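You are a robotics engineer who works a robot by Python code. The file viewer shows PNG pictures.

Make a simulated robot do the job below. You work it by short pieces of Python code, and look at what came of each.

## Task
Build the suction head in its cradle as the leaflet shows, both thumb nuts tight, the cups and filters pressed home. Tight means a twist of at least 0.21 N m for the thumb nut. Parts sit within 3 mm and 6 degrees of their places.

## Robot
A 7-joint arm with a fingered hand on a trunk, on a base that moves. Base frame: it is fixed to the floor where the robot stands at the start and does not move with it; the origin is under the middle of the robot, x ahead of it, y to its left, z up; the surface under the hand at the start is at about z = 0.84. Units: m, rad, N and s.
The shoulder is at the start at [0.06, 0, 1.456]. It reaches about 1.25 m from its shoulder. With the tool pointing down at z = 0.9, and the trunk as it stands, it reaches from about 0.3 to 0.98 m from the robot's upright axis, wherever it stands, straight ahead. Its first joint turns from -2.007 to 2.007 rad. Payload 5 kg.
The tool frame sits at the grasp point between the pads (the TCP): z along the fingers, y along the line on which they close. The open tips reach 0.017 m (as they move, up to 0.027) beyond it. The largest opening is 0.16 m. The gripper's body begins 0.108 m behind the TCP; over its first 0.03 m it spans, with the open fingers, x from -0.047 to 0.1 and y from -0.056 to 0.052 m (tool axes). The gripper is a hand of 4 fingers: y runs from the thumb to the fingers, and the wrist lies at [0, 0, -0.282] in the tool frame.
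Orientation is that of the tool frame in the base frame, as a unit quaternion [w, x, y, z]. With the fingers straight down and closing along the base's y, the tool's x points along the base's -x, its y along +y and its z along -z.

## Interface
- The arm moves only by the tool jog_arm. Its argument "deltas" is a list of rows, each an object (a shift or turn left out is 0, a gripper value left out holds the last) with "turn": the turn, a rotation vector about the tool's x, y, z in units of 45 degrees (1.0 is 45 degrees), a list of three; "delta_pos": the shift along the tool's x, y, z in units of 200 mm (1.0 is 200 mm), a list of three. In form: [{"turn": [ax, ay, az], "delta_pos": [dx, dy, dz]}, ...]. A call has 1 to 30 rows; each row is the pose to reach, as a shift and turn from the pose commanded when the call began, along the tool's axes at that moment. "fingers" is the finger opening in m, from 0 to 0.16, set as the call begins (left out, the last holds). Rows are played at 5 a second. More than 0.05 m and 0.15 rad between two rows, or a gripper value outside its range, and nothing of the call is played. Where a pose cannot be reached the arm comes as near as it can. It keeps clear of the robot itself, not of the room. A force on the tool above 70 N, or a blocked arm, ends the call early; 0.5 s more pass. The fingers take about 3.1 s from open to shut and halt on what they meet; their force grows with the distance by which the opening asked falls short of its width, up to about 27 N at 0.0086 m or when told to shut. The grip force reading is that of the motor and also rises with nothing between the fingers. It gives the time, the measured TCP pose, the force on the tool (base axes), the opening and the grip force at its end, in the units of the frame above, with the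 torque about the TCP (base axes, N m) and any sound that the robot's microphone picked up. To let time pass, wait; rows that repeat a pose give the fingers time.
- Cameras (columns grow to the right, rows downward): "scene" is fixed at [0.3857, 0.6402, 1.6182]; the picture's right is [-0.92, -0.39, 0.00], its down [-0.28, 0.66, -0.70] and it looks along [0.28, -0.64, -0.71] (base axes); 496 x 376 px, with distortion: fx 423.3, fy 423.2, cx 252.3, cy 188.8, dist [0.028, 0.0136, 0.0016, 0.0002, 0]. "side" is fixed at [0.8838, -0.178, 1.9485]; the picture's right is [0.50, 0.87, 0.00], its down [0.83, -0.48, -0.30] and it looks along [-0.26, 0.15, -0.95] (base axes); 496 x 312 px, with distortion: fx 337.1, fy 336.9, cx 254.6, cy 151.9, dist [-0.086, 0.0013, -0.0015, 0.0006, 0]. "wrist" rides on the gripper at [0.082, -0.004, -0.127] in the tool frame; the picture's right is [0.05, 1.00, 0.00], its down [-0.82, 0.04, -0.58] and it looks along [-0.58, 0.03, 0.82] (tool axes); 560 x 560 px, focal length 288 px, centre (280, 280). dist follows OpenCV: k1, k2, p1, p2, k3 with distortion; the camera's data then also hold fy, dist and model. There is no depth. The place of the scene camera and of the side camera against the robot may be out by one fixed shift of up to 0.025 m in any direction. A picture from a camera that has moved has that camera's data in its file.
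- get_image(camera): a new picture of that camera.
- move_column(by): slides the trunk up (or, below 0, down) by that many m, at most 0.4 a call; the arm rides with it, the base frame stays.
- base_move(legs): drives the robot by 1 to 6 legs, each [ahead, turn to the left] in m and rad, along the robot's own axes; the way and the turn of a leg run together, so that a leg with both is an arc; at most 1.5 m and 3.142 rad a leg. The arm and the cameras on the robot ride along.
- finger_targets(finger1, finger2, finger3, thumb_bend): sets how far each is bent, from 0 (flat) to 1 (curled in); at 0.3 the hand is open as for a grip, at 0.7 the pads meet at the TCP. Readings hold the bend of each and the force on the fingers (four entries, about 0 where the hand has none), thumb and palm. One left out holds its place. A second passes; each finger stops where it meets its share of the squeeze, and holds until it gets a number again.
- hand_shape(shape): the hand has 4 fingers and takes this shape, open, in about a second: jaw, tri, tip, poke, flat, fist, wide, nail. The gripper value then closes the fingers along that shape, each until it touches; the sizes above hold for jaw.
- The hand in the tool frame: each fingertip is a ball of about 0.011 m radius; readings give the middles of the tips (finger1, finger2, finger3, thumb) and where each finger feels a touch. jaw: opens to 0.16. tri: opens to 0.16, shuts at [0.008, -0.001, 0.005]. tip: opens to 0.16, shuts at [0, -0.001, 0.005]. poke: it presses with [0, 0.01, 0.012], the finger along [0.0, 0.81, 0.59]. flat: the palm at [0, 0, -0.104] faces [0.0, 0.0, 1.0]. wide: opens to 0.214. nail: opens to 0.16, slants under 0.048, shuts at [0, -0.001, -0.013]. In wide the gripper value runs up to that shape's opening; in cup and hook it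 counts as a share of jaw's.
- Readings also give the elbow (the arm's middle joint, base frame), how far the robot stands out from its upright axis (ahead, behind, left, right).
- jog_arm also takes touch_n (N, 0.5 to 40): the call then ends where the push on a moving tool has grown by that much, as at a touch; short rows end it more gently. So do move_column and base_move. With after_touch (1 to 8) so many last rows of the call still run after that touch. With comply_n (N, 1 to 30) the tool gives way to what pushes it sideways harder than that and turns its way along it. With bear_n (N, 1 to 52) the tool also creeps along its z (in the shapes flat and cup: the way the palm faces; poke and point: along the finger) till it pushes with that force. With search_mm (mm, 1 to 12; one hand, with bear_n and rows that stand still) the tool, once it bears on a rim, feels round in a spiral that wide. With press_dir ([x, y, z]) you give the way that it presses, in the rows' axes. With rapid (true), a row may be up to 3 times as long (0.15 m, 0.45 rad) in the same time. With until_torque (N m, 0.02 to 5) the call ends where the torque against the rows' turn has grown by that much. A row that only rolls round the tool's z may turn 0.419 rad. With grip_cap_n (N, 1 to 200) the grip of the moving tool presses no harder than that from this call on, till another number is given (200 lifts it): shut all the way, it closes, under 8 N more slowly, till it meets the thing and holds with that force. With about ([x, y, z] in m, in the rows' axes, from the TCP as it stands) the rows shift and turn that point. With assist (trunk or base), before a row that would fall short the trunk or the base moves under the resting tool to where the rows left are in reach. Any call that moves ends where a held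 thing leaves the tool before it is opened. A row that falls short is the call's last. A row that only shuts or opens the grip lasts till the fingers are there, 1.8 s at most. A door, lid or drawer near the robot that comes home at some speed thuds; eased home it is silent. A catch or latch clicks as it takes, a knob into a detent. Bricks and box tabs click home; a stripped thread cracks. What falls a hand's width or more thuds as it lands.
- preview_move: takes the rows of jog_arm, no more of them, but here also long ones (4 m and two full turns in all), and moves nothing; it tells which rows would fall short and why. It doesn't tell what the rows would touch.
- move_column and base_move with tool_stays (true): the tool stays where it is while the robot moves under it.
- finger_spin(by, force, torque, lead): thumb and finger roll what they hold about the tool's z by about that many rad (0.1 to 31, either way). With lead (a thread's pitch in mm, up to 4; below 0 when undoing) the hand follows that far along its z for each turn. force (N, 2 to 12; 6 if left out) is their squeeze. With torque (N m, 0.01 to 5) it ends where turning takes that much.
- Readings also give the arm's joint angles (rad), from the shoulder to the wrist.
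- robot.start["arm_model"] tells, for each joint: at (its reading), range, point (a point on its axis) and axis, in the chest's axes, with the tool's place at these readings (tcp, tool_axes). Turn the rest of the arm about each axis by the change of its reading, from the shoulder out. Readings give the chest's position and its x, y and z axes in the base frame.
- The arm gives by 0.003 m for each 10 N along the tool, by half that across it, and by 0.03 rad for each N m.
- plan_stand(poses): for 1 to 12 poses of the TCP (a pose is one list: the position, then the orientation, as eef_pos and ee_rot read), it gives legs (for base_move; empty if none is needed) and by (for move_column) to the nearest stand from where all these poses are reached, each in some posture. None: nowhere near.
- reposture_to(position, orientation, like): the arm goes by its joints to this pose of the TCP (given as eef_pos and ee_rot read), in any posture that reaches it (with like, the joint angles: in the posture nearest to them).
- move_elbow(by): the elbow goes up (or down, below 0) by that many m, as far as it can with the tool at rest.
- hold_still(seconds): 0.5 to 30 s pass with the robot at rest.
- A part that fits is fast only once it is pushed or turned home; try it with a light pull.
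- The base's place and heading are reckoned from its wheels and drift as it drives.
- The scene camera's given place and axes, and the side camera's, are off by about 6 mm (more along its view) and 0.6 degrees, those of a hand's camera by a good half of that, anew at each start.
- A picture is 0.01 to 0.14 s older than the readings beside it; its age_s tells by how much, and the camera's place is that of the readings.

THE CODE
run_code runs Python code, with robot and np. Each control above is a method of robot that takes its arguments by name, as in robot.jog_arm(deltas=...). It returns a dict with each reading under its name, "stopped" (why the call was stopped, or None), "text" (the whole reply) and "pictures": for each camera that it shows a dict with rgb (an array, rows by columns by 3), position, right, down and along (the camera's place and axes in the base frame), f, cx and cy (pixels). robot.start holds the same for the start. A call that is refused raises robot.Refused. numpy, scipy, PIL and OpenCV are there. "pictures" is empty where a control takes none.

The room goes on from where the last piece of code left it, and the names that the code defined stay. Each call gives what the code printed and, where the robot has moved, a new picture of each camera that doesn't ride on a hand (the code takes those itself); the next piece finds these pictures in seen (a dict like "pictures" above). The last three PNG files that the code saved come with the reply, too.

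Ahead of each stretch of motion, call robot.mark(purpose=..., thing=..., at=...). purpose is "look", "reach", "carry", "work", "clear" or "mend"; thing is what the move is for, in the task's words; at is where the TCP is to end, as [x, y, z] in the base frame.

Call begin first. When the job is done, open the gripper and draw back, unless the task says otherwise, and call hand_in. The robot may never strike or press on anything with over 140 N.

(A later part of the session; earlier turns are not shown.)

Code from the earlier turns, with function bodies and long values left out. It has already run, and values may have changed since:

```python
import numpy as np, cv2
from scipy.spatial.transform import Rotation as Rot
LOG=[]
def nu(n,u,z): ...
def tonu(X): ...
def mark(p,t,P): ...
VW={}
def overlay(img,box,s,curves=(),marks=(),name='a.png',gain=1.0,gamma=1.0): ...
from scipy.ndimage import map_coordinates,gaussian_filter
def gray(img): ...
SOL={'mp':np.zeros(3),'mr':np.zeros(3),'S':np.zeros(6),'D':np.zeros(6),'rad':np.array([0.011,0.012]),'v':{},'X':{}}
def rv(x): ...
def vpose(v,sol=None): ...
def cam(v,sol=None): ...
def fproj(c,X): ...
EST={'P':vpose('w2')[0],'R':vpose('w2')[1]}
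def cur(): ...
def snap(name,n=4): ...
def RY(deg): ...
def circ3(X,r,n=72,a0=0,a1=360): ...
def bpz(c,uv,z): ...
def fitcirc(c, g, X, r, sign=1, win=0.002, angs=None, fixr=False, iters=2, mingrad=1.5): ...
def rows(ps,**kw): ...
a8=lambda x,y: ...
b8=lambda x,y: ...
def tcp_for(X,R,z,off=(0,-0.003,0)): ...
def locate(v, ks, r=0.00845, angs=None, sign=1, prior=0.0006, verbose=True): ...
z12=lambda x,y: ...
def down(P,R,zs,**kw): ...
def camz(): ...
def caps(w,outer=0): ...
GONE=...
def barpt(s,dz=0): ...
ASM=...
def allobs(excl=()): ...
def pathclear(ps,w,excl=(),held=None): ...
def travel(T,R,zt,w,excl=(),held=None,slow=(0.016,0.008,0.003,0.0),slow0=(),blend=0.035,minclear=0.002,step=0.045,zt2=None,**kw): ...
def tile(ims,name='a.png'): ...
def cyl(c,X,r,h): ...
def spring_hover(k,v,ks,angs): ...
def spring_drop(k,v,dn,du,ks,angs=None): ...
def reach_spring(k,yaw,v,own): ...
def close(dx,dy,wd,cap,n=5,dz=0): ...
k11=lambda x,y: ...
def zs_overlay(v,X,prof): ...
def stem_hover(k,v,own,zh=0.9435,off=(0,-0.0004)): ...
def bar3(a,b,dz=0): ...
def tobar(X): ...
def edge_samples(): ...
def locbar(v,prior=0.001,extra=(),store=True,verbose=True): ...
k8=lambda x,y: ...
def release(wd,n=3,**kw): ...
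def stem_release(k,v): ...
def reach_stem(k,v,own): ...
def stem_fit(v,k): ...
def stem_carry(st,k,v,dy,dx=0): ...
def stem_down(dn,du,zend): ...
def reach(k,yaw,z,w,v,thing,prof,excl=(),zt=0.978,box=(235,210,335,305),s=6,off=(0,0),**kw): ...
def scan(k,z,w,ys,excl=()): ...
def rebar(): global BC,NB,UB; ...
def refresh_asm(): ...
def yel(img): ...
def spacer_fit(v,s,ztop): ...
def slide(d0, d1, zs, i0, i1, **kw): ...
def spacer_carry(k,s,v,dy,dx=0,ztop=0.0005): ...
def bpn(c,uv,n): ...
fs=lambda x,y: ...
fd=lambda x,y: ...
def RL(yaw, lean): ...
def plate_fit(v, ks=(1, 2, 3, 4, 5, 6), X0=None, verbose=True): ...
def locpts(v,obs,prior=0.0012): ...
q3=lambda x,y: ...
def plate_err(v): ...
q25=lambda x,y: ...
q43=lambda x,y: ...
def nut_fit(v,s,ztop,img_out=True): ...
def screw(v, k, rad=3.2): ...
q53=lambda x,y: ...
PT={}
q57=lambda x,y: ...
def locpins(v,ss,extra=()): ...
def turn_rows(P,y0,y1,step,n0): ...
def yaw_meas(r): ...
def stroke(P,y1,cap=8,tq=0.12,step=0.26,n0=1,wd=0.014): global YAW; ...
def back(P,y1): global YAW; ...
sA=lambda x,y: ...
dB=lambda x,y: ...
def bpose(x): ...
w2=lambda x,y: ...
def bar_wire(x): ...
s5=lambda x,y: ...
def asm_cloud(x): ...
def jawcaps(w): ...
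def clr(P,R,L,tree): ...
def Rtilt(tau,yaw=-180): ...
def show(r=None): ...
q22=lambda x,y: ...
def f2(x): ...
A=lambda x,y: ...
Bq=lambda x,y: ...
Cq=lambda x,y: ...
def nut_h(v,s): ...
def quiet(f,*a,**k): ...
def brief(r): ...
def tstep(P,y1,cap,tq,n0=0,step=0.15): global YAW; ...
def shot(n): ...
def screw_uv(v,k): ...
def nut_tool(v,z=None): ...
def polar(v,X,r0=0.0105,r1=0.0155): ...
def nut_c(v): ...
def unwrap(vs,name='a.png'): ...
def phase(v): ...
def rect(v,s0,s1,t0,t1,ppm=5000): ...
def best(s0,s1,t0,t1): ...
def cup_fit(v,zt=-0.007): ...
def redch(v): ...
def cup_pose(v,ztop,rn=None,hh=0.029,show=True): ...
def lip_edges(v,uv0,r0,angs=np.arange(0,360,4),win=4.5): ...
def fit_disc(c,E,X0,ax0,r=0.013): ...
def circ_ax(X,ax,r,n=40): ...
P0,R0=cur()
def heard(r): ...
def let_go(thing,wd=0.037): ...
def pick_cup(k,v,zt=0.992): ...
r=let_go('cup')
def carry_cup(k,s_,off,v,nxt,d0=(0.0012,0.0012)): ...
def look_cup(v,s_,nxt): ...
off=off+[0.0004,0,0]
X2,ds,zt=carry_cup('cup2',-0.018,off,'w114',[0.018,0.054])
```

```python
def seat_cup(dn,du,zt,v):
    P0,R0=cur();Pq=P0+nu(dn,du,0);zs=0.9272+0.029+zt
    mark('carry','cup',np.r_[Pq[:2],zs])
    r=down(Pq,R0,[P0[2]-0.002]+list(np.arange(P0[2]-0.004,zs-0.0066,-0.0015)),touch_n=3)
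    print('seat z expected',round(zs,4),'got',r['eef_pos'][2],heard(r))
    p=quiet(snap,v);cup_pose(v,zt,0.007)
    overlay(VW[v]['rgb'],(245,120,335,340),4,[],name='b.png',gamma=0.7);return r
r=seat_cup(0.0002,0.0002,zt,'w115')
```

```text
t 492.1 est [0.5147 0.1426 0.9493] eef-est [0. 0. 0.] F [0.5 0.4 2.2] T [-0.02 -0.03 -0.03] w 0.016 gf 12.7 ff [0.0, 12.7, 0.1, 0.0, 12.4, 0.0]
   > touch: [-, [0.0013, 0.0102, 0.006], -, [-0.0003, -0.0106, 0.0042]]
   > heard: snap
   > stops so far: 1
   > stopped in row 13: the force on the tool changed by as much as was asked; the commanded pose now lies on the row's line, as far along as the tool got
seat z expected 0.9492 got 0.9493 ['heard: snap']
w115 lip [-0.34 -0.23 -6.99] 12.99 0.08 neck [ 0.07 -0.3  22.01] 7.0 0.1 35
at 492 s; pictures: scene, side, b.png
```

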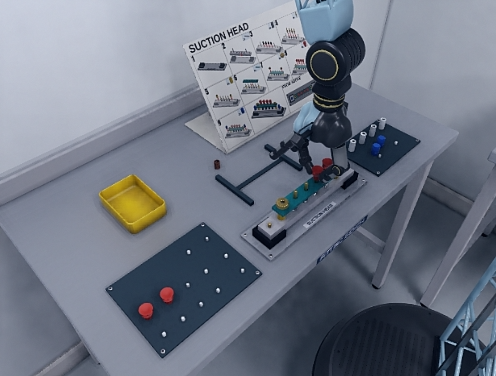

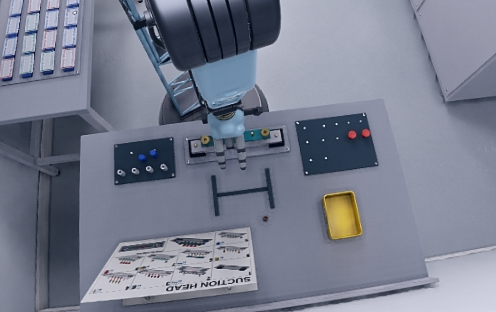

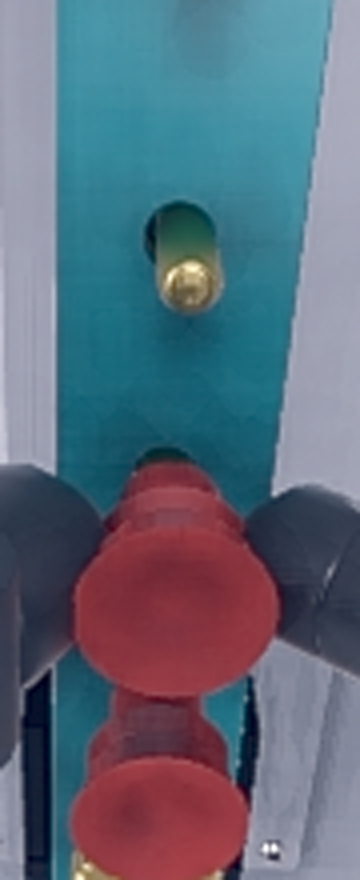

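```python
r=let_go('cup')
ASM['cupB']=(PT[-0.018]+nu(0.0005,0.001,0.019),0.0135)
SOL['X']['cup3']=SOL['X']['cup3']+nu(-0.0008,0,0);SOL['X']['cup4']=SOL['X']['cup4']+nu(-0.0008,0,0)
off=pick_cup('cup3','w116')
assert np.abs(off[:2]).max()<0.003
X2,ds,zt=carry_cup('cup3',0.018,off+[0.0004,0,0],'w117',[0.054],d0=(0.0014,0.0014))
```

```text
open 493.8 0.0365 []
rows 16 clear (np.float64(0.0034001792108939322), 'cupB', 0, 0)
t 497.6 est [0.5426 0.5503 0.8688] eef-est [ 2.6  1.  -1.3] F [-0.7 -0.1  0.3] T [-0.   -0.04 -0.02] w 0.0367 gf 0.1 ff [0.0, 0.0, 0.0, 0.0, 0.1, 0.0]
   > stops so far: 1
w116 lip [ 1.12 -2.28 -6.2 ] 13.01 0.01 neck [ 1.13 -2.49 22.8 ] 7.0 0.05 35
off [ 1.12 -2.38  8.3 ] []
grip 0.0184 12.8 [0.1, 10.8, 0.0, 0.0, 10.7, 0.0] [None, [0.0, 0.0107, 0.0046], None, [-0.0005, -0.0107, 0.0045]]
rows 16 clear (np.float64(0.014443522208955166), 'cupB', 'held', 13)
t 502.7 est [0.5161 0.1774 0.966 ] eef-est [-0.3  2.  -1.3] F [ 0.2 -0.   0.8] T [0.01 0.02 0.  ] w 0.0185 gf 13.0 ff [0.1, 10.4, 0.0, 0.1, 10.5, 0.0]
   > touch: [-, [0.0002, 0.0112, 0.0049], -, [0.0003, -0.0092, 0.0029]]
   > stops so far: 1
w117 lip [-1.74  0.48 -5.88] 12.96 0.15 neck [-1.21  0.19 23.12] 7.0 0.15 35
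ztop -5.89
 pin 0.054 [0.37 1.09 0.  ] 2.63 0.15
neck vs PT [ 1.64 -0.19  5.49]
at 503 s; pictures: scene, side, a.png
```

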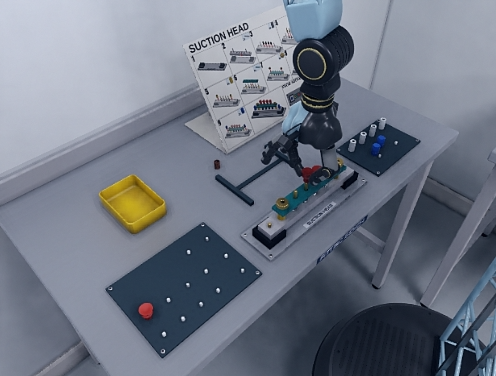

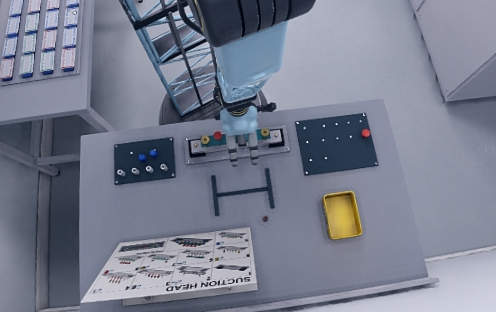

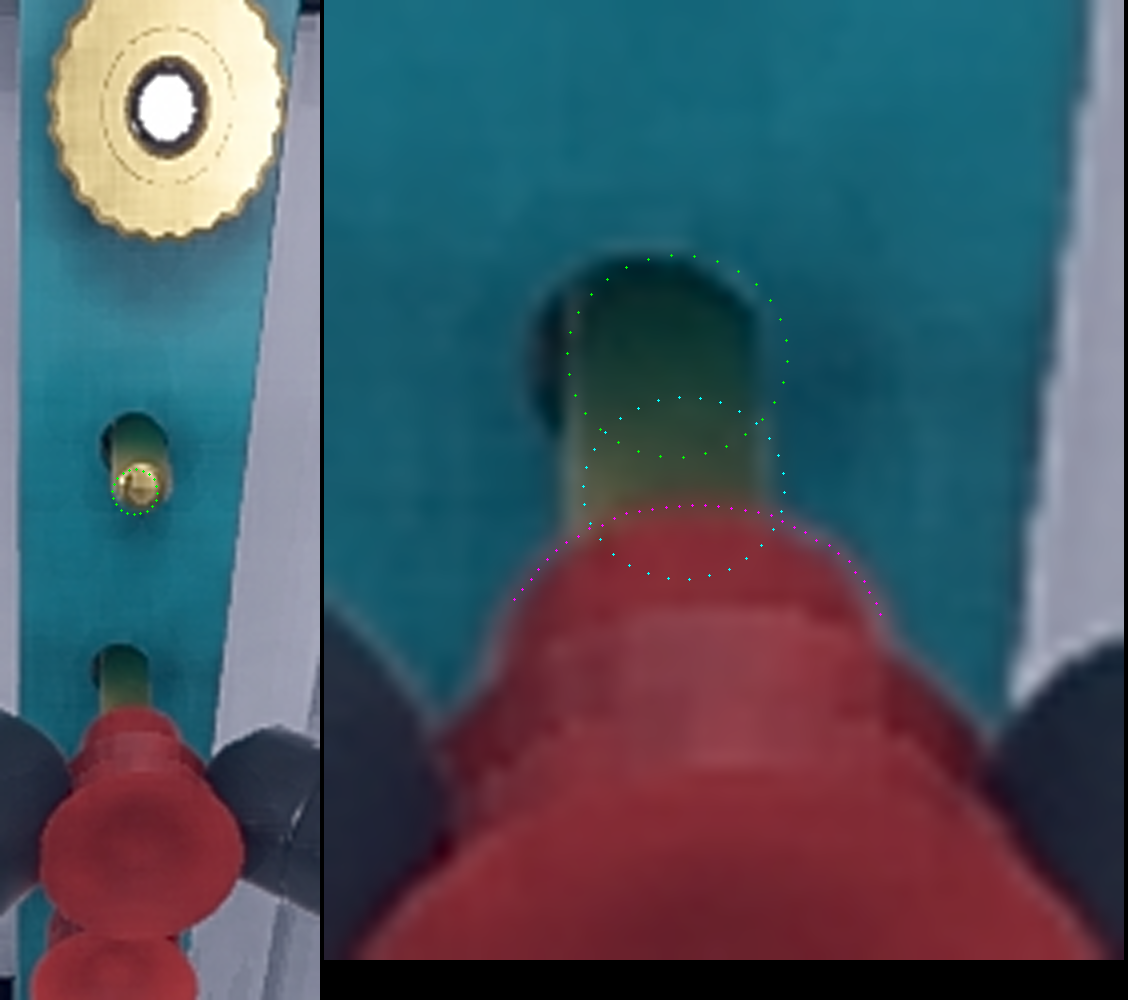

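```python
r=seat_cup(-0.0012,0.0004,-0.0068,'w118')
```

```text
t 505.7 est [0.5148 0.1798 0.9491] eef-est [0. 0. 0.] F [ 0.6 -0.7  2.4] T [ 0.02 -0.01 -0.01] w 0.0185 gf 13.2 ff [0.0, 11.3, 0.0, 0.0, 10.6, 0.0]
   > touch: [-, [0.0001, 0.0109, 0.0047], -, [0.0001, -0.0095, 0.0035]]
   > heard: snap
   > stops so far: 1
   > stopped in row 13: the force on the tool changed by as much as was asked; the commanded pose now lies on the row's line, as far along as the tool got
seat z expected 0.9494 got 0.9491 ['heard: snap']
w118 lip [-1.42  0.38 -6.79] 12.88 0.1 neck [-0.83  0.36 22.21] 7.0 0.1 35
at 506 s; pictures: scene, side, b.png
```

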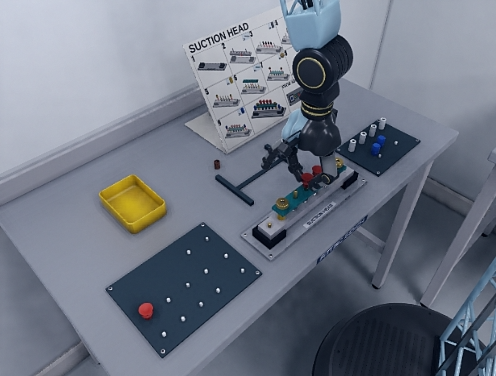

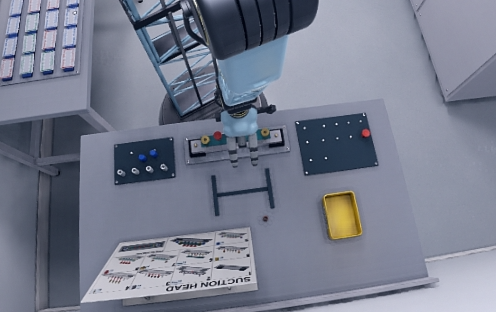

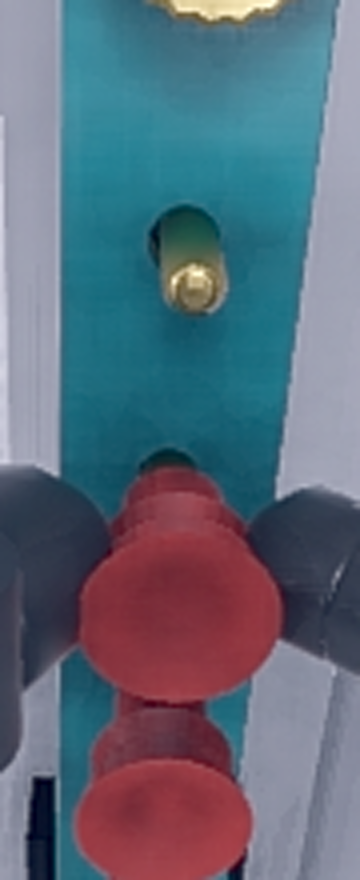

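```python
r=let_go('cup')
ASM['cupC']=(PT[0.018]+nu(0.0003,0.001,0.019),0.0135)
SOL['X']['cup4']=SOL['X']['cup4']+nu(-0.001,0.0005,0)
off=pick_cup('cup4','w119')
assert np.abs(off[:2]).max()<0.003
X2,ds,zt=carry_cup('cup4',0.054,off*[0.6,1,1],'w120',[],d0=(0.0006,0.0014))
Xs=bar3(0,0.096,0.0497);c=cam('w120')
X,r_,E_,e=fitcirc(c,gray(VW['w120']['rgb']),Xs+nu(0.0005,0.001,0),0.003,-1,0.0012,iters=4);print('stud',np.round(tonu(X-Xs)*1e3,2),r_,e)
```

```text
open 507.5 0.0389 []
rows 17 clear (np.float64(0.0024046464388589126), 'cupC', 0, 0)
t 511.2 est [0.5429 0.5983 0.8688] eef-est [ 3.1  0.7 -1.3] F [-0.8 -0.5 -0.2] T [0.01 0.   0.03] w 0.0389 gf 0.1 ff [0.1, 0.0, 0.1, 0.0, 0.0, 0.0]
   > stops so far: 1
w119 lip [ 0.72 -2.56 -6.2 ] 13.06 0.05 neck [ 0.87 -2.64 22.79] 7.0 0.05 35
off [ 0.77 -2.58  8.3 ] []
grip 0.0192 13.3 [0.0, 10.6, 0.0, 0.0, 10.6, 0.1] [None, [0.0, 0.0111, 0.0052], None, [0.0009, -0.0098, 0.0033]]
rows 16 clear (np.float64(0.014258867495441932), 'cupC', 'held', 13)
t 516.3 est [0.5155 0.2131 0.966 ] eef-est [-0.8  1.4 -0.6] F [-0.6  0.3  0.4] T [-0.01  0.01  0.02] w 0.0189 gf 13.2 ff [0.1, 10.4, 0.1, 0.0, 10.4, 0.0]
   > touch: [-, [-0.0003, 0.011, 0.0051], -, [0.0001, -0.0097, 0.0043]]
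   > stops so far: 1
w120 lip [-1.26  0.48 -5.85] 12.91 0.14 neck [-0.8  -0.26 23.15] 7.0 0.1 35
ztop -5.85
neck vs PT [0.41 0.3  5.46]
stud [1.07 0.77 0.  ] 0.00316683646412107 0.10334374247214723
at 516 s; pictures: scene, side, a.png
```

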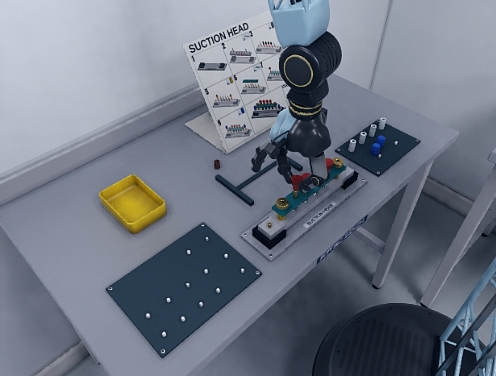

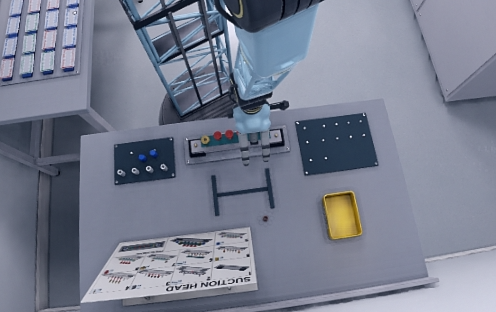

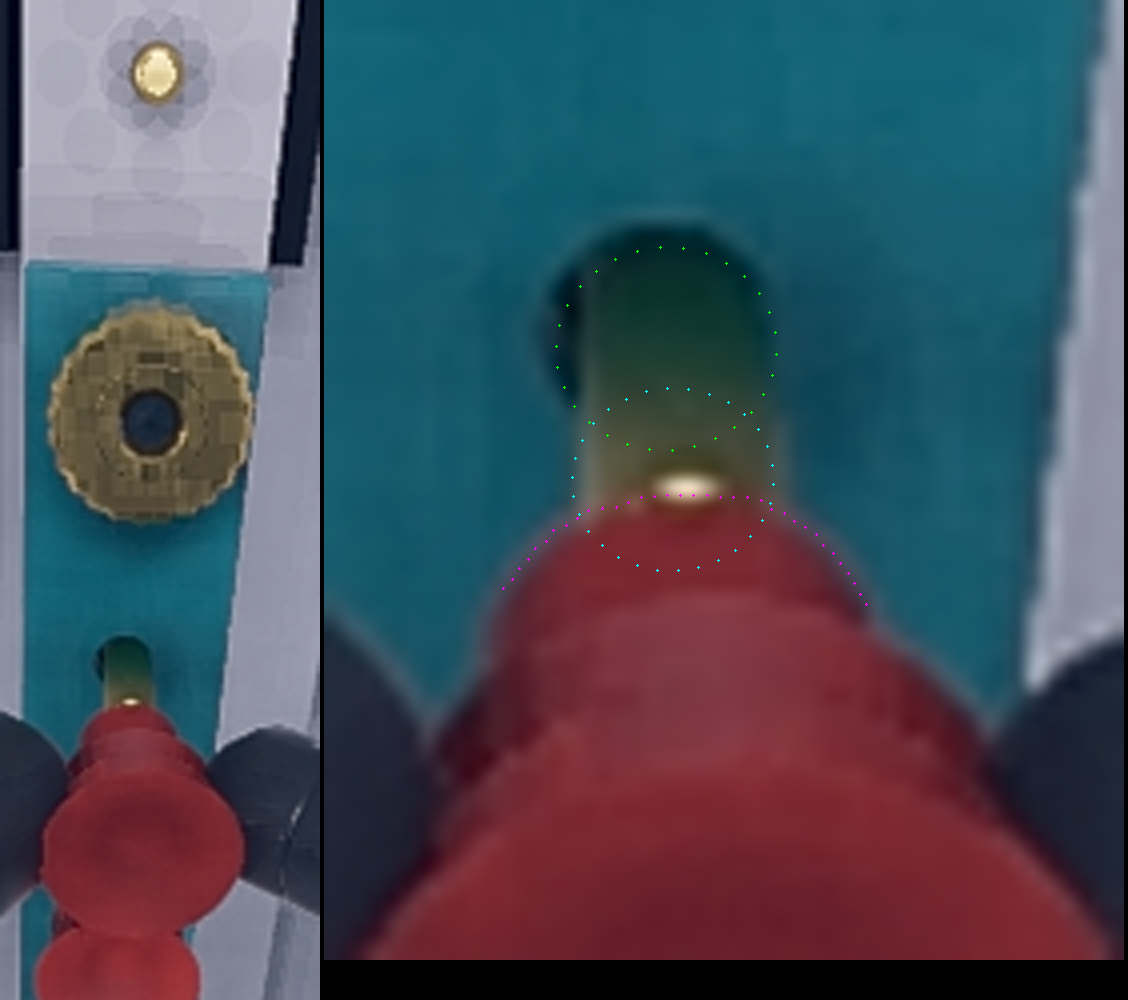

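```python
r=seat_cup(-0.0001,0.0005,-0.0066,'w121')
ASM['cupD']=(PT[0.054]+nu(0.0003,0.001,0.019),0.0135)
for k in ('f1','f2'):
    for z in (0.872,): scan(k,z,0.030,[-90,-75,-60,-45,-30,-15,0,15,30,45,60])
print({k:(tonu(v[0]).round(4).tolist(),v[1]) for k,v in allobs([]).items() if k.startswith(('hold','f','peg'))})
# views of the filters
o=[]
for v in VW:
    c=cam(v);X=SOL['X']['f1'];d=(X-c['position'])@c['along'];q=fproj(c,X)[0]
    if d>0.03 and q.min()>20 and q.max()<540:
        px=VW[v]['rgb'][int(q[1]),int(q[0])].astype(int)
        if px[2]>px[0]+50: o.append((round(d,3),v))
o=sorted(o);print(o[:12])
ims=[]
for d,v in o[:4]:
    q=fproj(cam(v),SOL['X']['f1']-[0,0,.015])[0].astype(int);b=np.clip([q[0]-50,q[1]-50],0,460);ims.append(overlay(VW[v]['rgb'],(b[0],b[1],b[0]+100,b[1]+100),4,[],name=None,gamma=0.7))
tile(ims,'a.png')
```

```text
t 519.2 est [0.5147 0.2153 0.951 ] eef-est [0. 0. 0.] F [ 1.4 -0.1  1.9] T [-0.02 -0.06  0.01] w 0.0188 gf 13.3 ff [0.0, 11.3, 0.0, 0.0, 10.7, 0.0]
   > touch: [-, [0.0, 0.0104, 0.0047], -, [0.0, -0.0091, 0.0025]]
   > heard: snap
   > stops so far: 1
   > stopped in row 12: the force on the tool changed by as much as was asked; the commanded pose now lies on the row's line, as far along as the tool got
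seat z expected 0.9496 got 0.951 ['heard: snap']
w121 lip [-1.26  0.29 -6.59] 12.75 0.1 neck [-0.63  0.18 22.41] 7.0 0.1 35
f1 -90:-11.0(f2,0) -75:-11.0(f2,0) -60:-9.8(f2,0) -45:-5.2(holdst4,5) -30:1.6(holdst2,1) -15:-1.1(holdst2,1) 0:2.2(holdst2,1) 15:7.4(hold1,1) 30:3.8(hold1,1) 45:6.3(hold1,1) 60:3.3(f2,2)
f2 -90:-12.4(f1,2) -75:-12.4(f1,2) -60:-11.7(f1,2) -45:-3.3(f1,2) -30:-2.7(holdst3,1) -15:-0.1(holdst3,1) 0:4.5(holdst2,1) 15:-2.0(holdst2,1) 30:-3.8(holdst2,0) 45:0.3(holdst2,1) 60:4.7(f1,0)
{'f1': ([0.5154, -0.1225, 0.8755], 0.011), 'f2': ([0.5245, -0.1601, 0.8756], 0.011), 'peg0': ([0.6051, 0.3966, 0.853], 0.0035), 'peg1': ([0.5406, 0.3964, 0.853], 0.0035), 'peg2': ([0.4889, 0.3964, 0.853], 0.0035), 'peg3': ([0.4901, 0.4643, 0.853], 0.0035), 'peg4': ([0.4896, 0.5085, 0.853], 0.0035), 'peg5': ([0.4893, 0.5522, 0.853], 0.0035), 'peg6': ([0.4897, 0.5959, 0.853], 0.0035), 'peg7': ([0.6048, 0.4482, 0.853], 0.0035), 'hold1': ([0.5691, -0.0899, 0.877], 0.008), 'holdst2': ([0.5691, -0.1378, 0.877], 0.008), 'holdst3': ([0.5691, -0.1863, 0.877], 0.008), 'holdst4': ([0.5689, -0.2345, 0.877], 0.008)}
[(np.float64(0.122), 'w34'), (np.float64(0.15), 'w31'), (np.float64(0.27), 'w0'), (np.float64(0.288), 'w42'), (np.float64(0.299), 'w110'), (np.float64(0.301), 'w102'), (np.float64(0.301), 'w103'), (np.float64(0.304), 'w14'), (np.float64(0.305), 'w12'), (np.float64(0.305), 'w13'), (np.float64(0.305), 'w15'), (np.float64(0.308), 'w104')]
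at 519 s; pictures: scene, side, b.png, a.png
```

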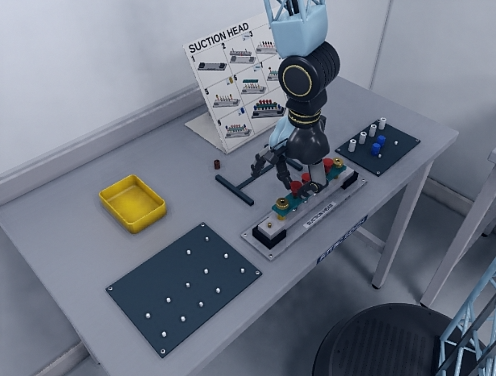

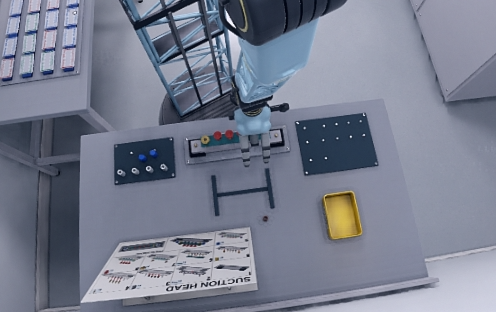

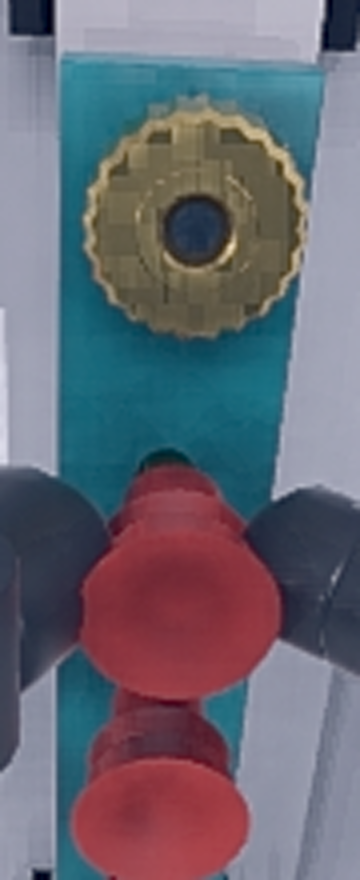

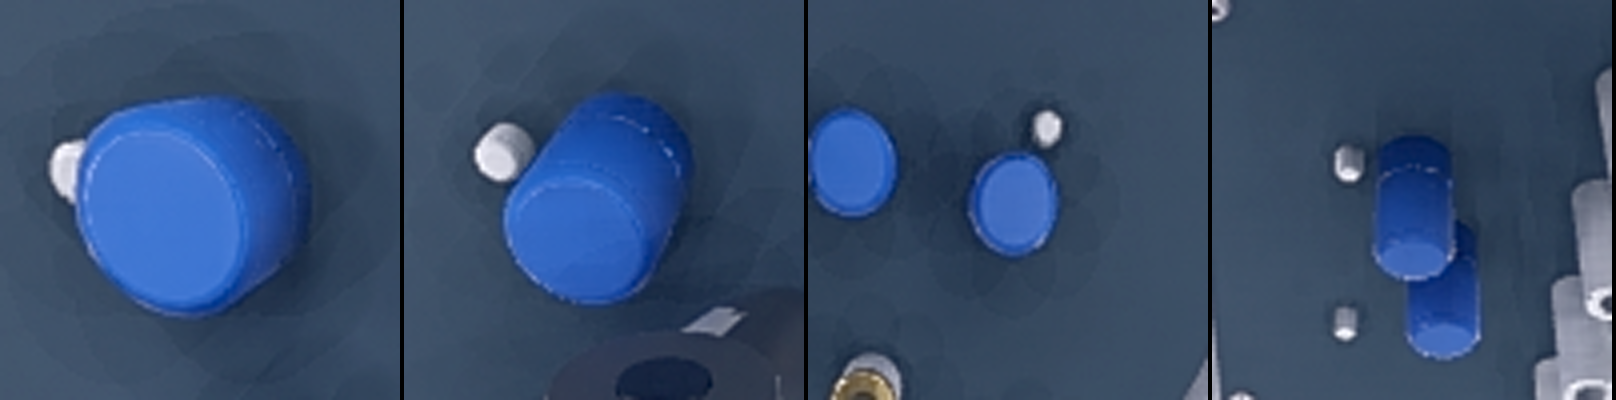

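```python
r=let_go('cup')
scan('f1',0.873,0.030,[8,12,15,18,22]);scan('f2',0.873,0.030,[-90,-75,-60,-5,0,3,6,60,75],excl=['f1'])
R=RY(15);X=SOL['X']['f1'];T=tcp_for(X,R,0.873,(0,-0.0005));mark('reach','filter',T)
r=travel(T,R,0.995,0.031,excl=['f1','cupD'],slow0=(0.005,0.014),blend=0.024,zt2=0.975)
p=snap('w122');c=cam('w122')
im=overlay(p['rgb'],(235,205,340,315),8,zs_overlay('w122',X,[(0.8755,0.009),(0.874,0.0105),(0.845,0.010)]),name='a.png',gamma=0.7)
```

```text
open 521.0 0.0393 []
f1 8:6.7(holdst2,1) 12:9.0(holdst2,1) 15:7.9(hold1,1) 18:6.7(hold1,1) 22:5.5(hold1,1)
f2 -90:14.2(holdst4,7) -75:4.1(holdst4,7) -60:7.7(holdst3,1) -5:5.4(holdst3,1) 0:5.1(holdst2,1) 3:3.5(holdst2,1) 6:2.0(holdst2,1) 60:9.1(holdst2,1) 75:7.0(hold1,5)
rows 15 clear (np.float64(0.007374002448601513), 'hold1', 1, 14)
t 524.4 est [ 0.5158 -0.1224  0.873 ] eef-est [-3.4  2.9 -0.6] F [-0.6  0.1  0.1] T [-0.02  0.01 -0.02] w 0.0388 gf 0.1 ff [0.0, 0.0, 0.0, 0.0, 0.0, 0.0]
   > stops so far: 1
w122 cam-est [-2.9  1.1 -0.4] Rerr deg [ 0.09  0.02 -0.55]
at 524 s; pictures: scene, side, a.png
```

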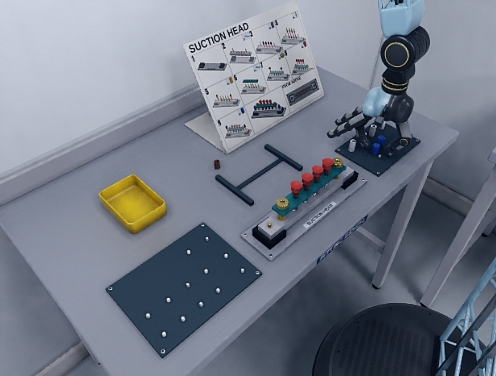

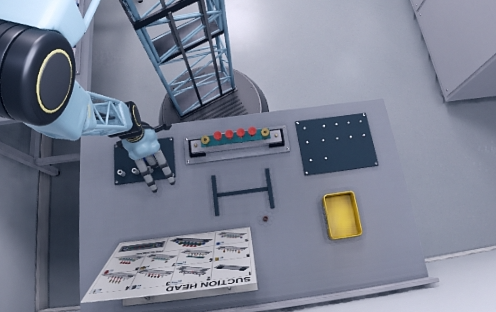

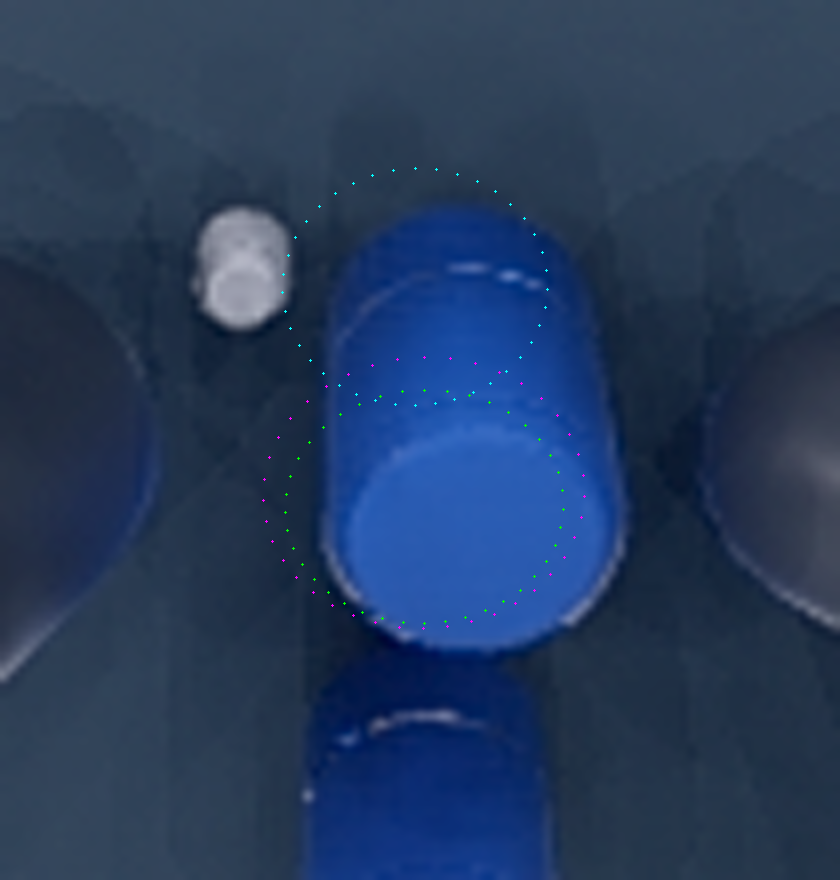

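```python
def bluech(v):
    im=VW[v]['rgb'].astype(np.float32);return im[...,2]-im[...,0]
def fil_pose(v,ztop,x0=(0,0),rb=None,hh=0.0305,show=True,rt=0.0083):
    c=cam(v);P,R=vpose(v);ya=np.degrees(np.arctan2(*tonu(R[:,0])[[1,0]]));g=VW[v]['rgb'].astype(np.float32)
    X=P+R@np.array([x0[0],x0[1],ztop])
    X1,r1,E,e=fitcirc(c,g[...,1],X,rt,-1,0.0012,iters=4,mingrad=0.8)
    B=X1+R@np.array([0,0,hh])
    X2,r2,E2,e2=fitcirc(c,bluech(v),B,rb or 0.0095,-1,0.0022,angs=ya+np.arange(-72,73,4),fixr=rb is not None,iters=4,mingrad=0.8)
    if show: print(v,'top',np.round(R.T@(X1-P)*1e3,2),round(r1*1e3,2),round(e,2),'base',np.round(R.T@(X2-P)*1e3,2),round(r2*1e3,2),round(e2,2),len(E2))
    return X1,X2,E,E2
X1,X2,E,E2=fil_pose('w122',-0.0031,(-0.0015,0.003))
X1,X2,E,E2=fil_pose('w122',-0.0031,(-0.0015,0.003),rb=0.0095)
c=cam('w122')
im=overlay(VW['w122']['rgb'],(235,205,340,315),8,[fproj(c,E),(fproj(c,E2),1)],name='a.png',gamma=0.7)
im=overlay(VW['w122']['rgb'],(0,0,560,560),2,[],marks=[fproj(c,X)[0] for k,X in SOL['X'].items() if k.startswith(('cr_','tB'))],name='b.png',gamma=0.8)
print([ (L_['t'],np.round(np.degrees(Rot.from_matrix(Rot.from_quat(np.roll(L_['ee_rot'],-1)).as_matrix()@L_['est'][1].T).as_rotvec()),2).tolist()) for L_ in LOG[-12:] if 'est' in L_])
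```

```text
w122 top [-1.95  3.22 -3.1 ] 8.72 0.21 base [-2.5   3.04 27.4 ] 9.79 0.05 37
w122 top [-1.95  3.22 -3.1 ] 8.72 0.21 base [-2.16  3.05 27.4 ] 9.5 0.06 37
[(493.8, [-0.19, -0.13, -0.51]), (497.6, [-0.19, -0.13, -0.51]), (498.9, [-0.19, -0.13, -0.51]), (502.7, [-0.19, -0.13, -0.51]), (505.7, [-0.22, -0.29, -0.51]), (507.5, [-0.19, -0.13, -0.51]), (511.2, [-0.19, -0.13, -0.51]), (512.5, [-0.13, -0.22, -0.51]), (516.3, [-0.13, -0.22, -0.51]), (519.2, [-0.06, -0.32, -0.51]), (521.0, [-0.13, -0.22, -0.51]), (524.4, [0.08, -0.09, -0.6])]
at 524 s; pictures: a.png, b.png
```

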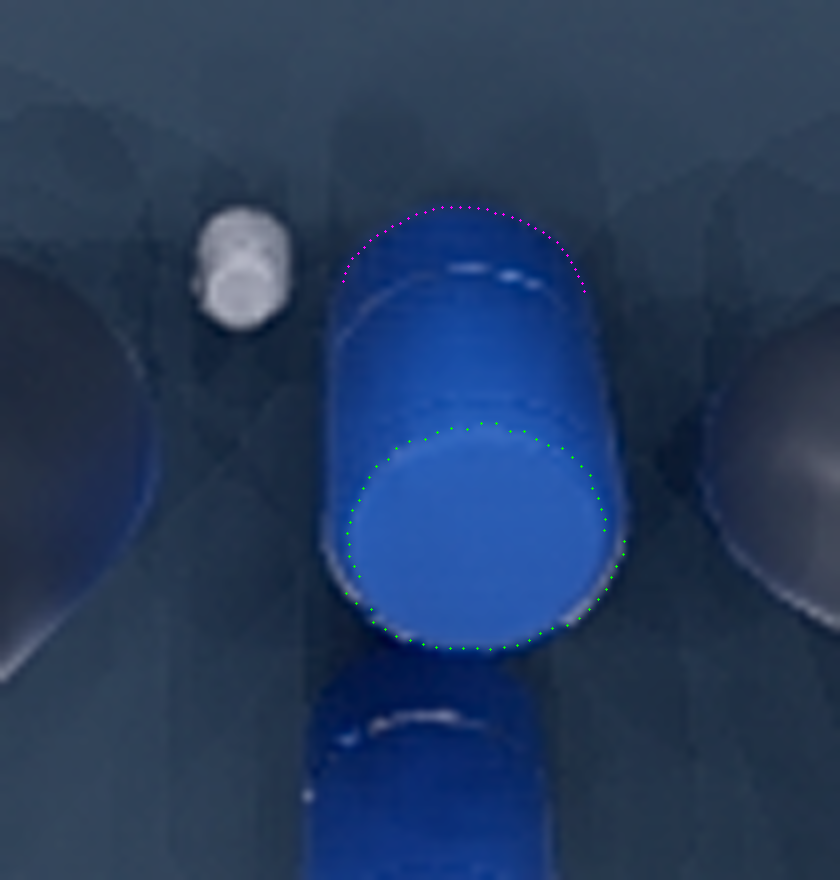

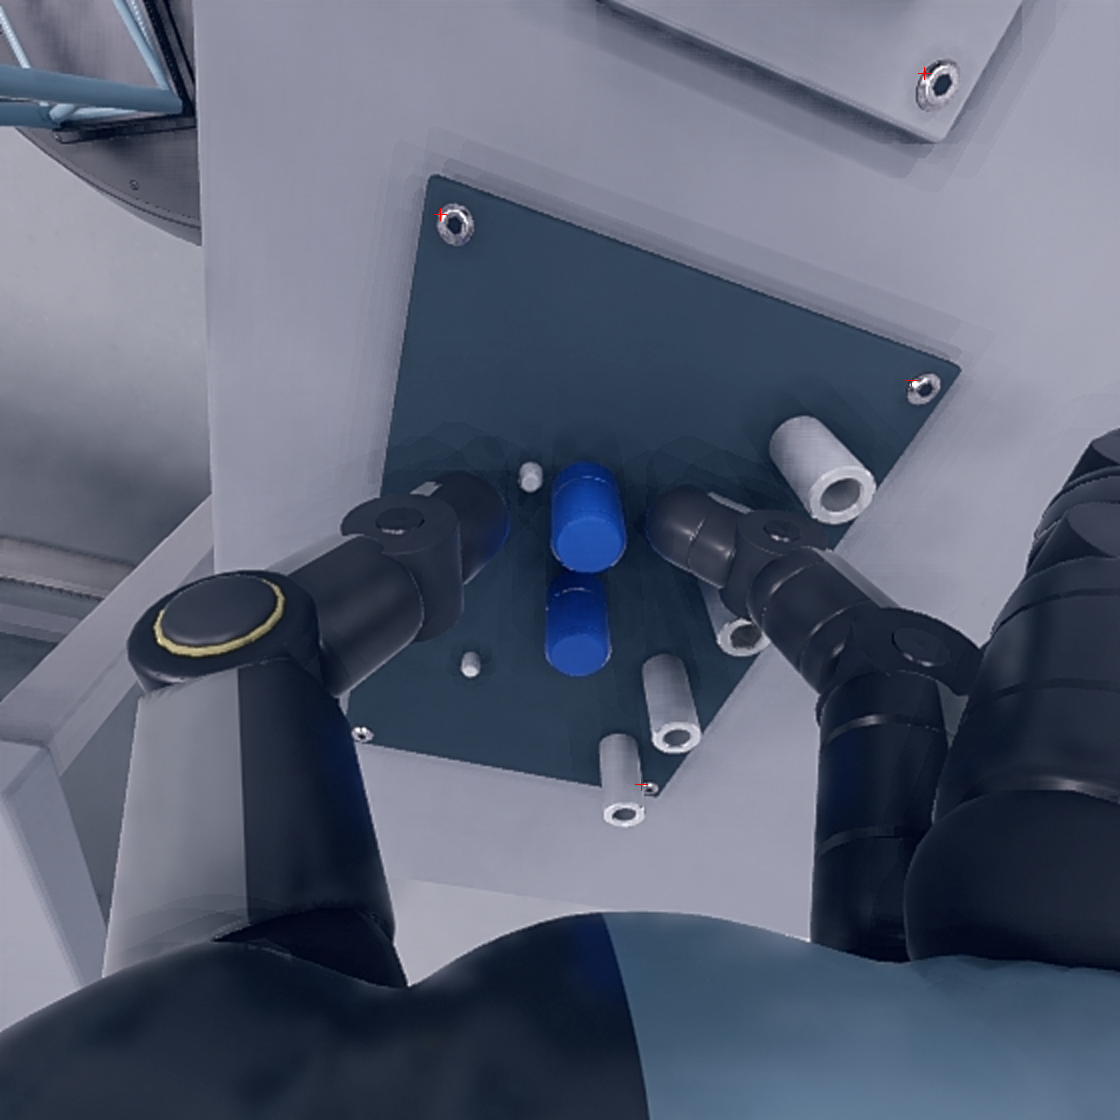

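```python
q=lambda x,y:np.array([(x+.5)/2-.5,(y+.5)/2-.5])
d=locpts('w122',[(SOL['X']['tB2'],q(455,225),.5),(SOL['X']['tB1'],q(923,389),.5),(SOL['X']['cr_d'],q(938,86),.5),(SOL['X']['tB4'],q(649,789),.7)],prior=0.004)
EST['P']=EST['P']+d*[1,1,0.6];EST['R']=rv([0,0,np.radians(-0.55)])@EST['R']
r=close(-0.0018,0.0035,0.007,13,n=5,dz=0.001);GONE.add('f1')
p=quiet(snap,'w123');fil_pose('w123',-0.0021,(0,0),rb=0.0095)
im0=overlay(p['rgb'],(245,205,335,305),6,[],name=None,gamma=0.7)
assert r['gripper_force']>6 and r['gripper_width']>0.011
NR=bar3(0.0009,-0.134+0.0011,0.0085);R=RY(0);T=tcp_for(NR,R,0.9245,(0,0))
mark('carry','filter',T)
r=travel(T,R,0.935,0.018,excl=['nipR'],held=(0.0105,0.029),slow=(0.005,0.002,0.0),slow0=(0.003,0.009,0.02),blend=0.015,step=0.035)
p=snap('w124');X1,X2,E,E2=fil_pose('w124',-0.0021,(0,0),rb=0.0095);c=cam('w124')
im=overlay(p['rgb'],(245,205,335,305),6,[(fproj(c,E2),1)],name=None,gamma=0.7);tile([im0,im],'a.png')
im=overlay(p['rgb'],(200,0,380,340),3,[fproj(c,bar_wire(np.array([0.0009,0.0011,0,0,0,0])))],marks=[fproj(c,X)[0] for k,X in SOL['X'].items() if k.startswith(('cr_','tB'))],name='b.png',gamma=0.8)
```

```text
locpts w122 [-3.86  0.99 -0.78] [-0.1  0.  -0.2  0.1  0.4  0.  -0.7 -0.6]
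t 525.9 est [ 0.5158 -0.1223  0.8735] eef-est [ 0.8  2.  -0.6] F [0. 0. 0.] T [-0.01  0.03  0.01] w 0.0173 gf 13.1 ff [0.0, 11.1, 0.0, 0.0, 11.0, 0.0]
   > mean force: [0.28, 0.16, 0.28]
   > touch: [-, [-0.0002, 0.0095, 0.0059], -, [0.0007, -0.0106, 0.0045]]
   > stops so far: 1
w123 top [ 0.11 -0.32 -2.1 ] 8.8 0.19 base [-0.1  -0.61 28.4 ] 9.5 0.05 37
rows 11 clear (np.float64(0.00901079844524774), 'plate0', 'held', 8)
t 528.6 est [0.5146 0.0255 0.9245] eef-est [2.3 0.7 0.2] F [ 0.4 -0.2 -0.4] T [-0.01  0.01  0.02] w 0.0169 gf 13.3 ff [0.0, 11.0, 0.0, 0.1, 10.9, 0.0]
   > touch: [-, [0.0001, 0.0089, 0.0067], -, [0.0012, -0.0097, 0.0036]]
   > stops so far: 1
w124 cam-est [1.3 0.1 0.1] Rerr deg [-0.15 -0.26  0.44]
w124 top [ 0.86 -0.2  -2.1 ] 8.38 0.15 base [-0.11 -0.55 28.4 ] 9.5 0.15 37
at 529 s; pictures: scene, side, a.png, b.png
```

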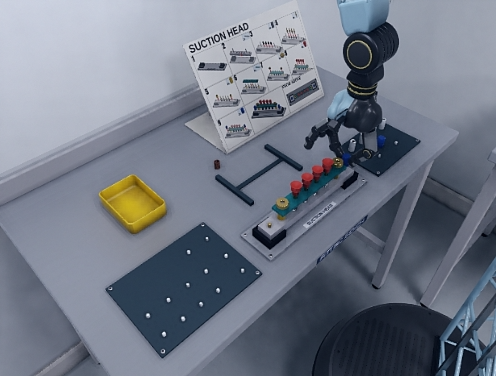

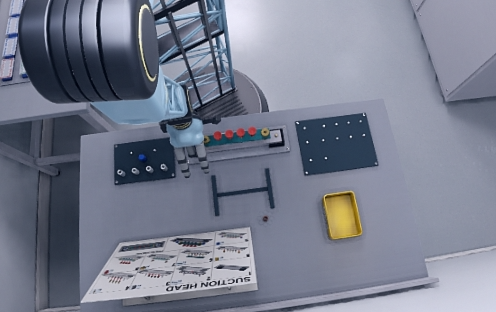

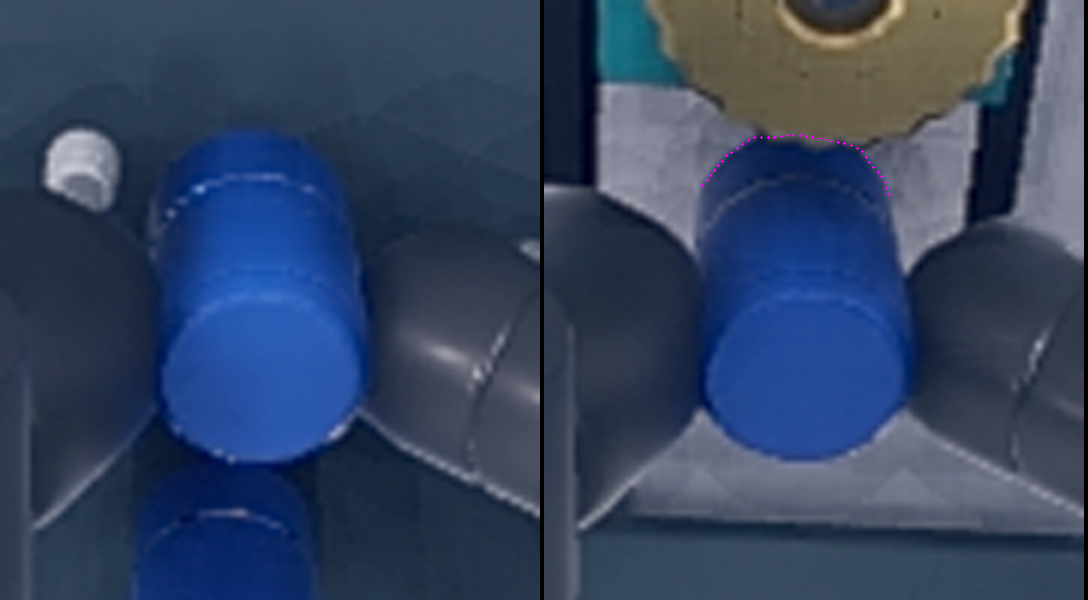

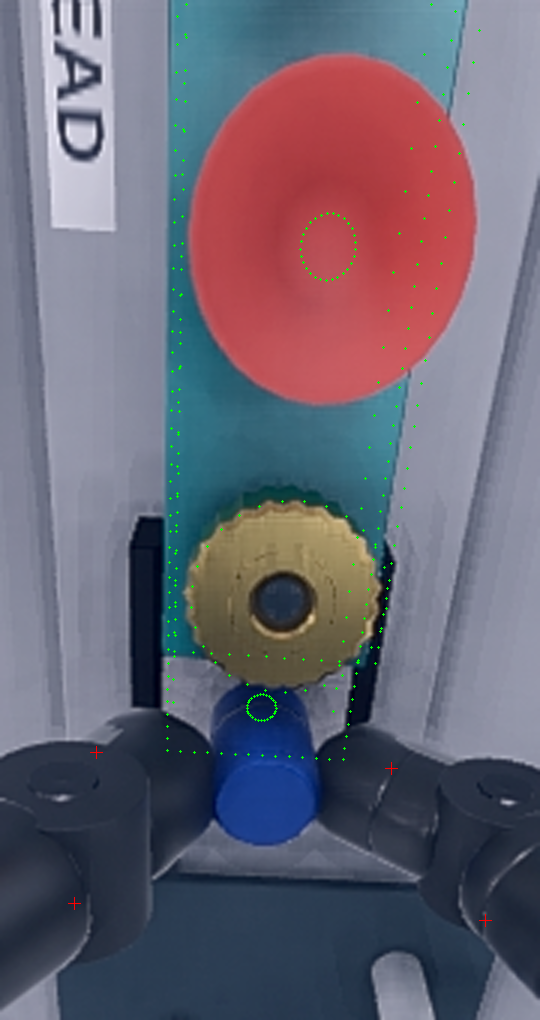

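```python
SOL['v']['w124']=np.zeros(6);c=cam('w124');g=gray(VW['w124']['rgb'])
Xn0=bar3(0,-0.095,0.0509)
Xn,r_,E_,e=fitcirc(c,g,Xn0,0.0046,1,0.0015,iters=4);print('hole',np.round(tobar(Xn)*1e3,2),r_,e)
Xr,r_,E_,e=fitcirc(c,redch('w124'),Xn0-[0,0,0.001],0.0137,-1,0.0015,iters=4,angs=np.r_[np.arange(20,60,3),np.arange(120,240,3),np.arange(290,330,3)]);print('rim',np.round(tobar(Xr)*1e3,2),r_,e)
for row_ in (224,228,232):
    pr=g[row_];dl=np.gradient(gaussian_filter(pr,0.6));xl=248+np.argmax(dl[248:260]);xr=308+np.argmin(dl[308:324])
    sub=lambda i:i+0.5*(dl[i-1]-dl[i+1])/(dl[i-1]-2*dl[i]+dl[i+1])
    a_=tobar(bpz(c,[sub(xl),row_],0.8814)[0]);b_=tobar(bpz(c,[sub(xr),row_],0.8814)[0]);print(row_,np.round(a_*1e3,1),np.round(b_*1e3,1),round((a_[0]+b_[0])*500,2))
Xc,r_,E_,e=fitcirc(c,redch('w124'),bar3(0,-0.053,0.075),0.013,-1,0.002,iters=4);print('cupA',np.round(tobar(Xc)*1e3,2),r_,e)
X1,X2,E,E2=fil_pose('w123',-0.0021,(0,0),rb=0.0095,show=False);P3,R3=vpose('w123');P4,R4=vpose('w124')
print('base in bar',np.round(tobar(P4+R4@np.array([0.0001,-0.0006,0.0284]))*1e3,2))
```

```text
hole [ -0.15 -94.71  50.9 ] 0.00452429218478124 0.09781747112912448
rim [ -0.14 -94.73  49.9 ] 0.013787184337283868 0.19184194773707708
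224 [ -20.4 -130.2    0. ] [  20.  -127.7    0. ] -0.2
228 [ -20.4 -132.9    0. ] [  20.3 -130.5    0. ] -0.02
232 [ -20.3 -135.8    0. ] [  20.1 -133.4    0. ] -0.11
cupA [ -0.5  -52.53  75.  ] 0.01300543686366277 0.003943436795605937
base in bar [   0.43 -132.88   14.7 ]
at 529 s; pictures: none, as the robot has not moved
```

```python
P0,R0=cur();Pq=P0+nu(-0.0007,0.0001,0);zs=0.9098
mark('carry','filter',np.r_[Pq[:2],zs])
r=down(Pq,R0,[P0[2]-0.002]+list(np.arange(P0[2]-0.004,zs-0.0051,-0.0015)),touch_n=3.5)
print('seat z expected',zs,'got',r['eef_pos'][2],heard(r))
p=snap('w125');X1,X2,E,E2=fil_pose('w125',-0.0021,(0,0),rb=0.0095)
im=overlay(p['rgb'],(235,150,345,310),6,[],name='a.png',gamma=0.7)
```

```text
t 531.5 est [0.5153 0.0249 0.9076] eef-est [0. 0. 0.] F [ 1.3 -1.8  1.1] T [-0.06 -0.02 -0.01] w 0.0159 gf 12.5 ff [0.0, 10.9, 0.0, 0.0, 9.6, 0.0]
   > touch: [-, [0.0001, 0.0092, 0.0045], -, [0.0006, -0.0106, 0.0027]]
   > heard: snap
   > stops so far: 1
   > stopped in row 12: the force on the tool changed by as much as was asked; the commanded pose now lies on the row's line, as far along as the tool got
seat z expected 0.9098 got 0.9076 ['heard: snap']
w125 cam-est [ 1.6 -1.1  1.2] Rerr deg [ 0.01 -0.24  0.34]
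w125 top [ 0.42 -0.67 -2.1 ] 7.99 0.15 base [ 0.19 -0.46 28.4 ] 9.5 0.37 18
at 532 s; pictures: scene, side, a.png
```

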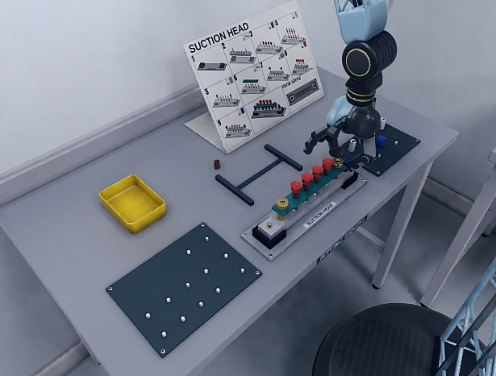

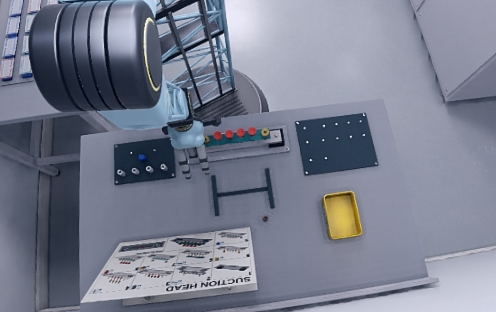

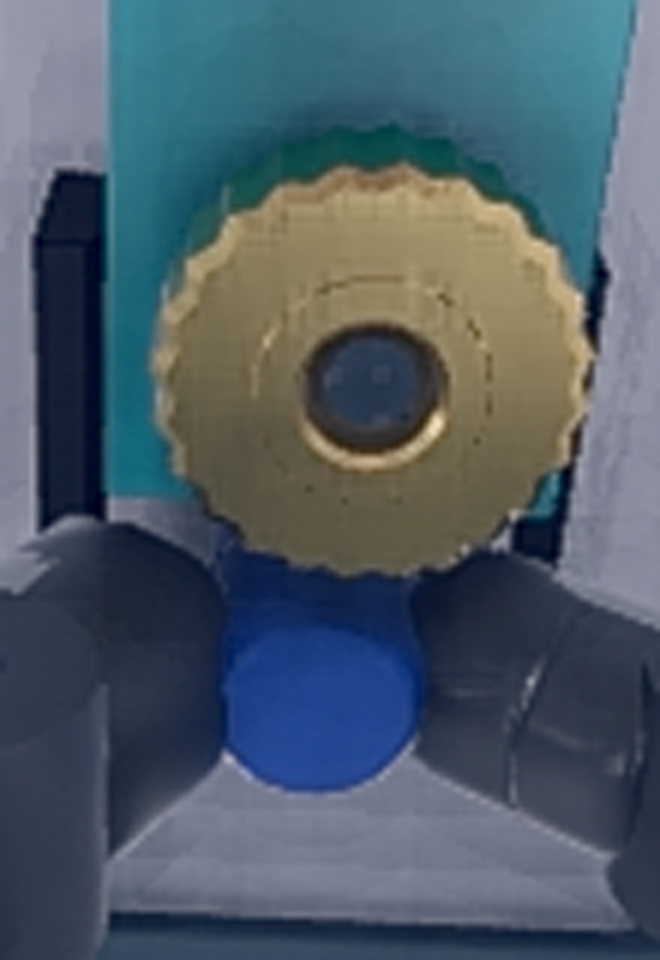

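```python
r=let_go('filter',0.031)
ASM['filR']=(bar3(0,-0.133,0.0305),0.0105)
R=RY(-3);X=SOL['X']['f2'];T=tcp_for(X,R,0.874,(0,-0.0005));mark('reach','filter',T)
r=travel(T,R,0.945,0.032,excl=['f2','filR','nipR'],slow0=(0.005,0.014),blend=0.02,zt2=0.925,step=0.035)
p=snap('w126');c=cam('w126')
im=overlay(p['rgb'],(235,205,340,315),8,zs_overlay('w126',X,[(0.8755,0.0083),(0.845,0.0095)]),name='a.png',gamma=0.7)
X1,X2,E,E2=fil_pose('w126',-0.0021,(0,0),rb=0.0095)
```

```text
open 533.1 0.0311 []
rows 12 clear (np.float64(0.007028546165911158), 'holdst3', 1, 11)
t 535.9 est [ 0.525  -0.1601  0.874 ] eef-est [ 0.8  0.1 -1.2] F [-0.2 -0.3 -0.1] T [0.01 0.02 0.01] w 0.0312 gf 0.1 ff [0.1, 0.0, 0.0, 0.0, 0.0, 0.0]
   > stops so far: 1
w126 cam-est [ 0.4 -0.7 -0.8] Rerr deg [-0.33  0.04 -0.06]
w126 top [ 1.23 -0.6  -2.11] 8.68 0.2 base [ 0.99 -0.74 28.39] 9.5 0.05 37
at 536 s; pictures: scene, side, a.png
```

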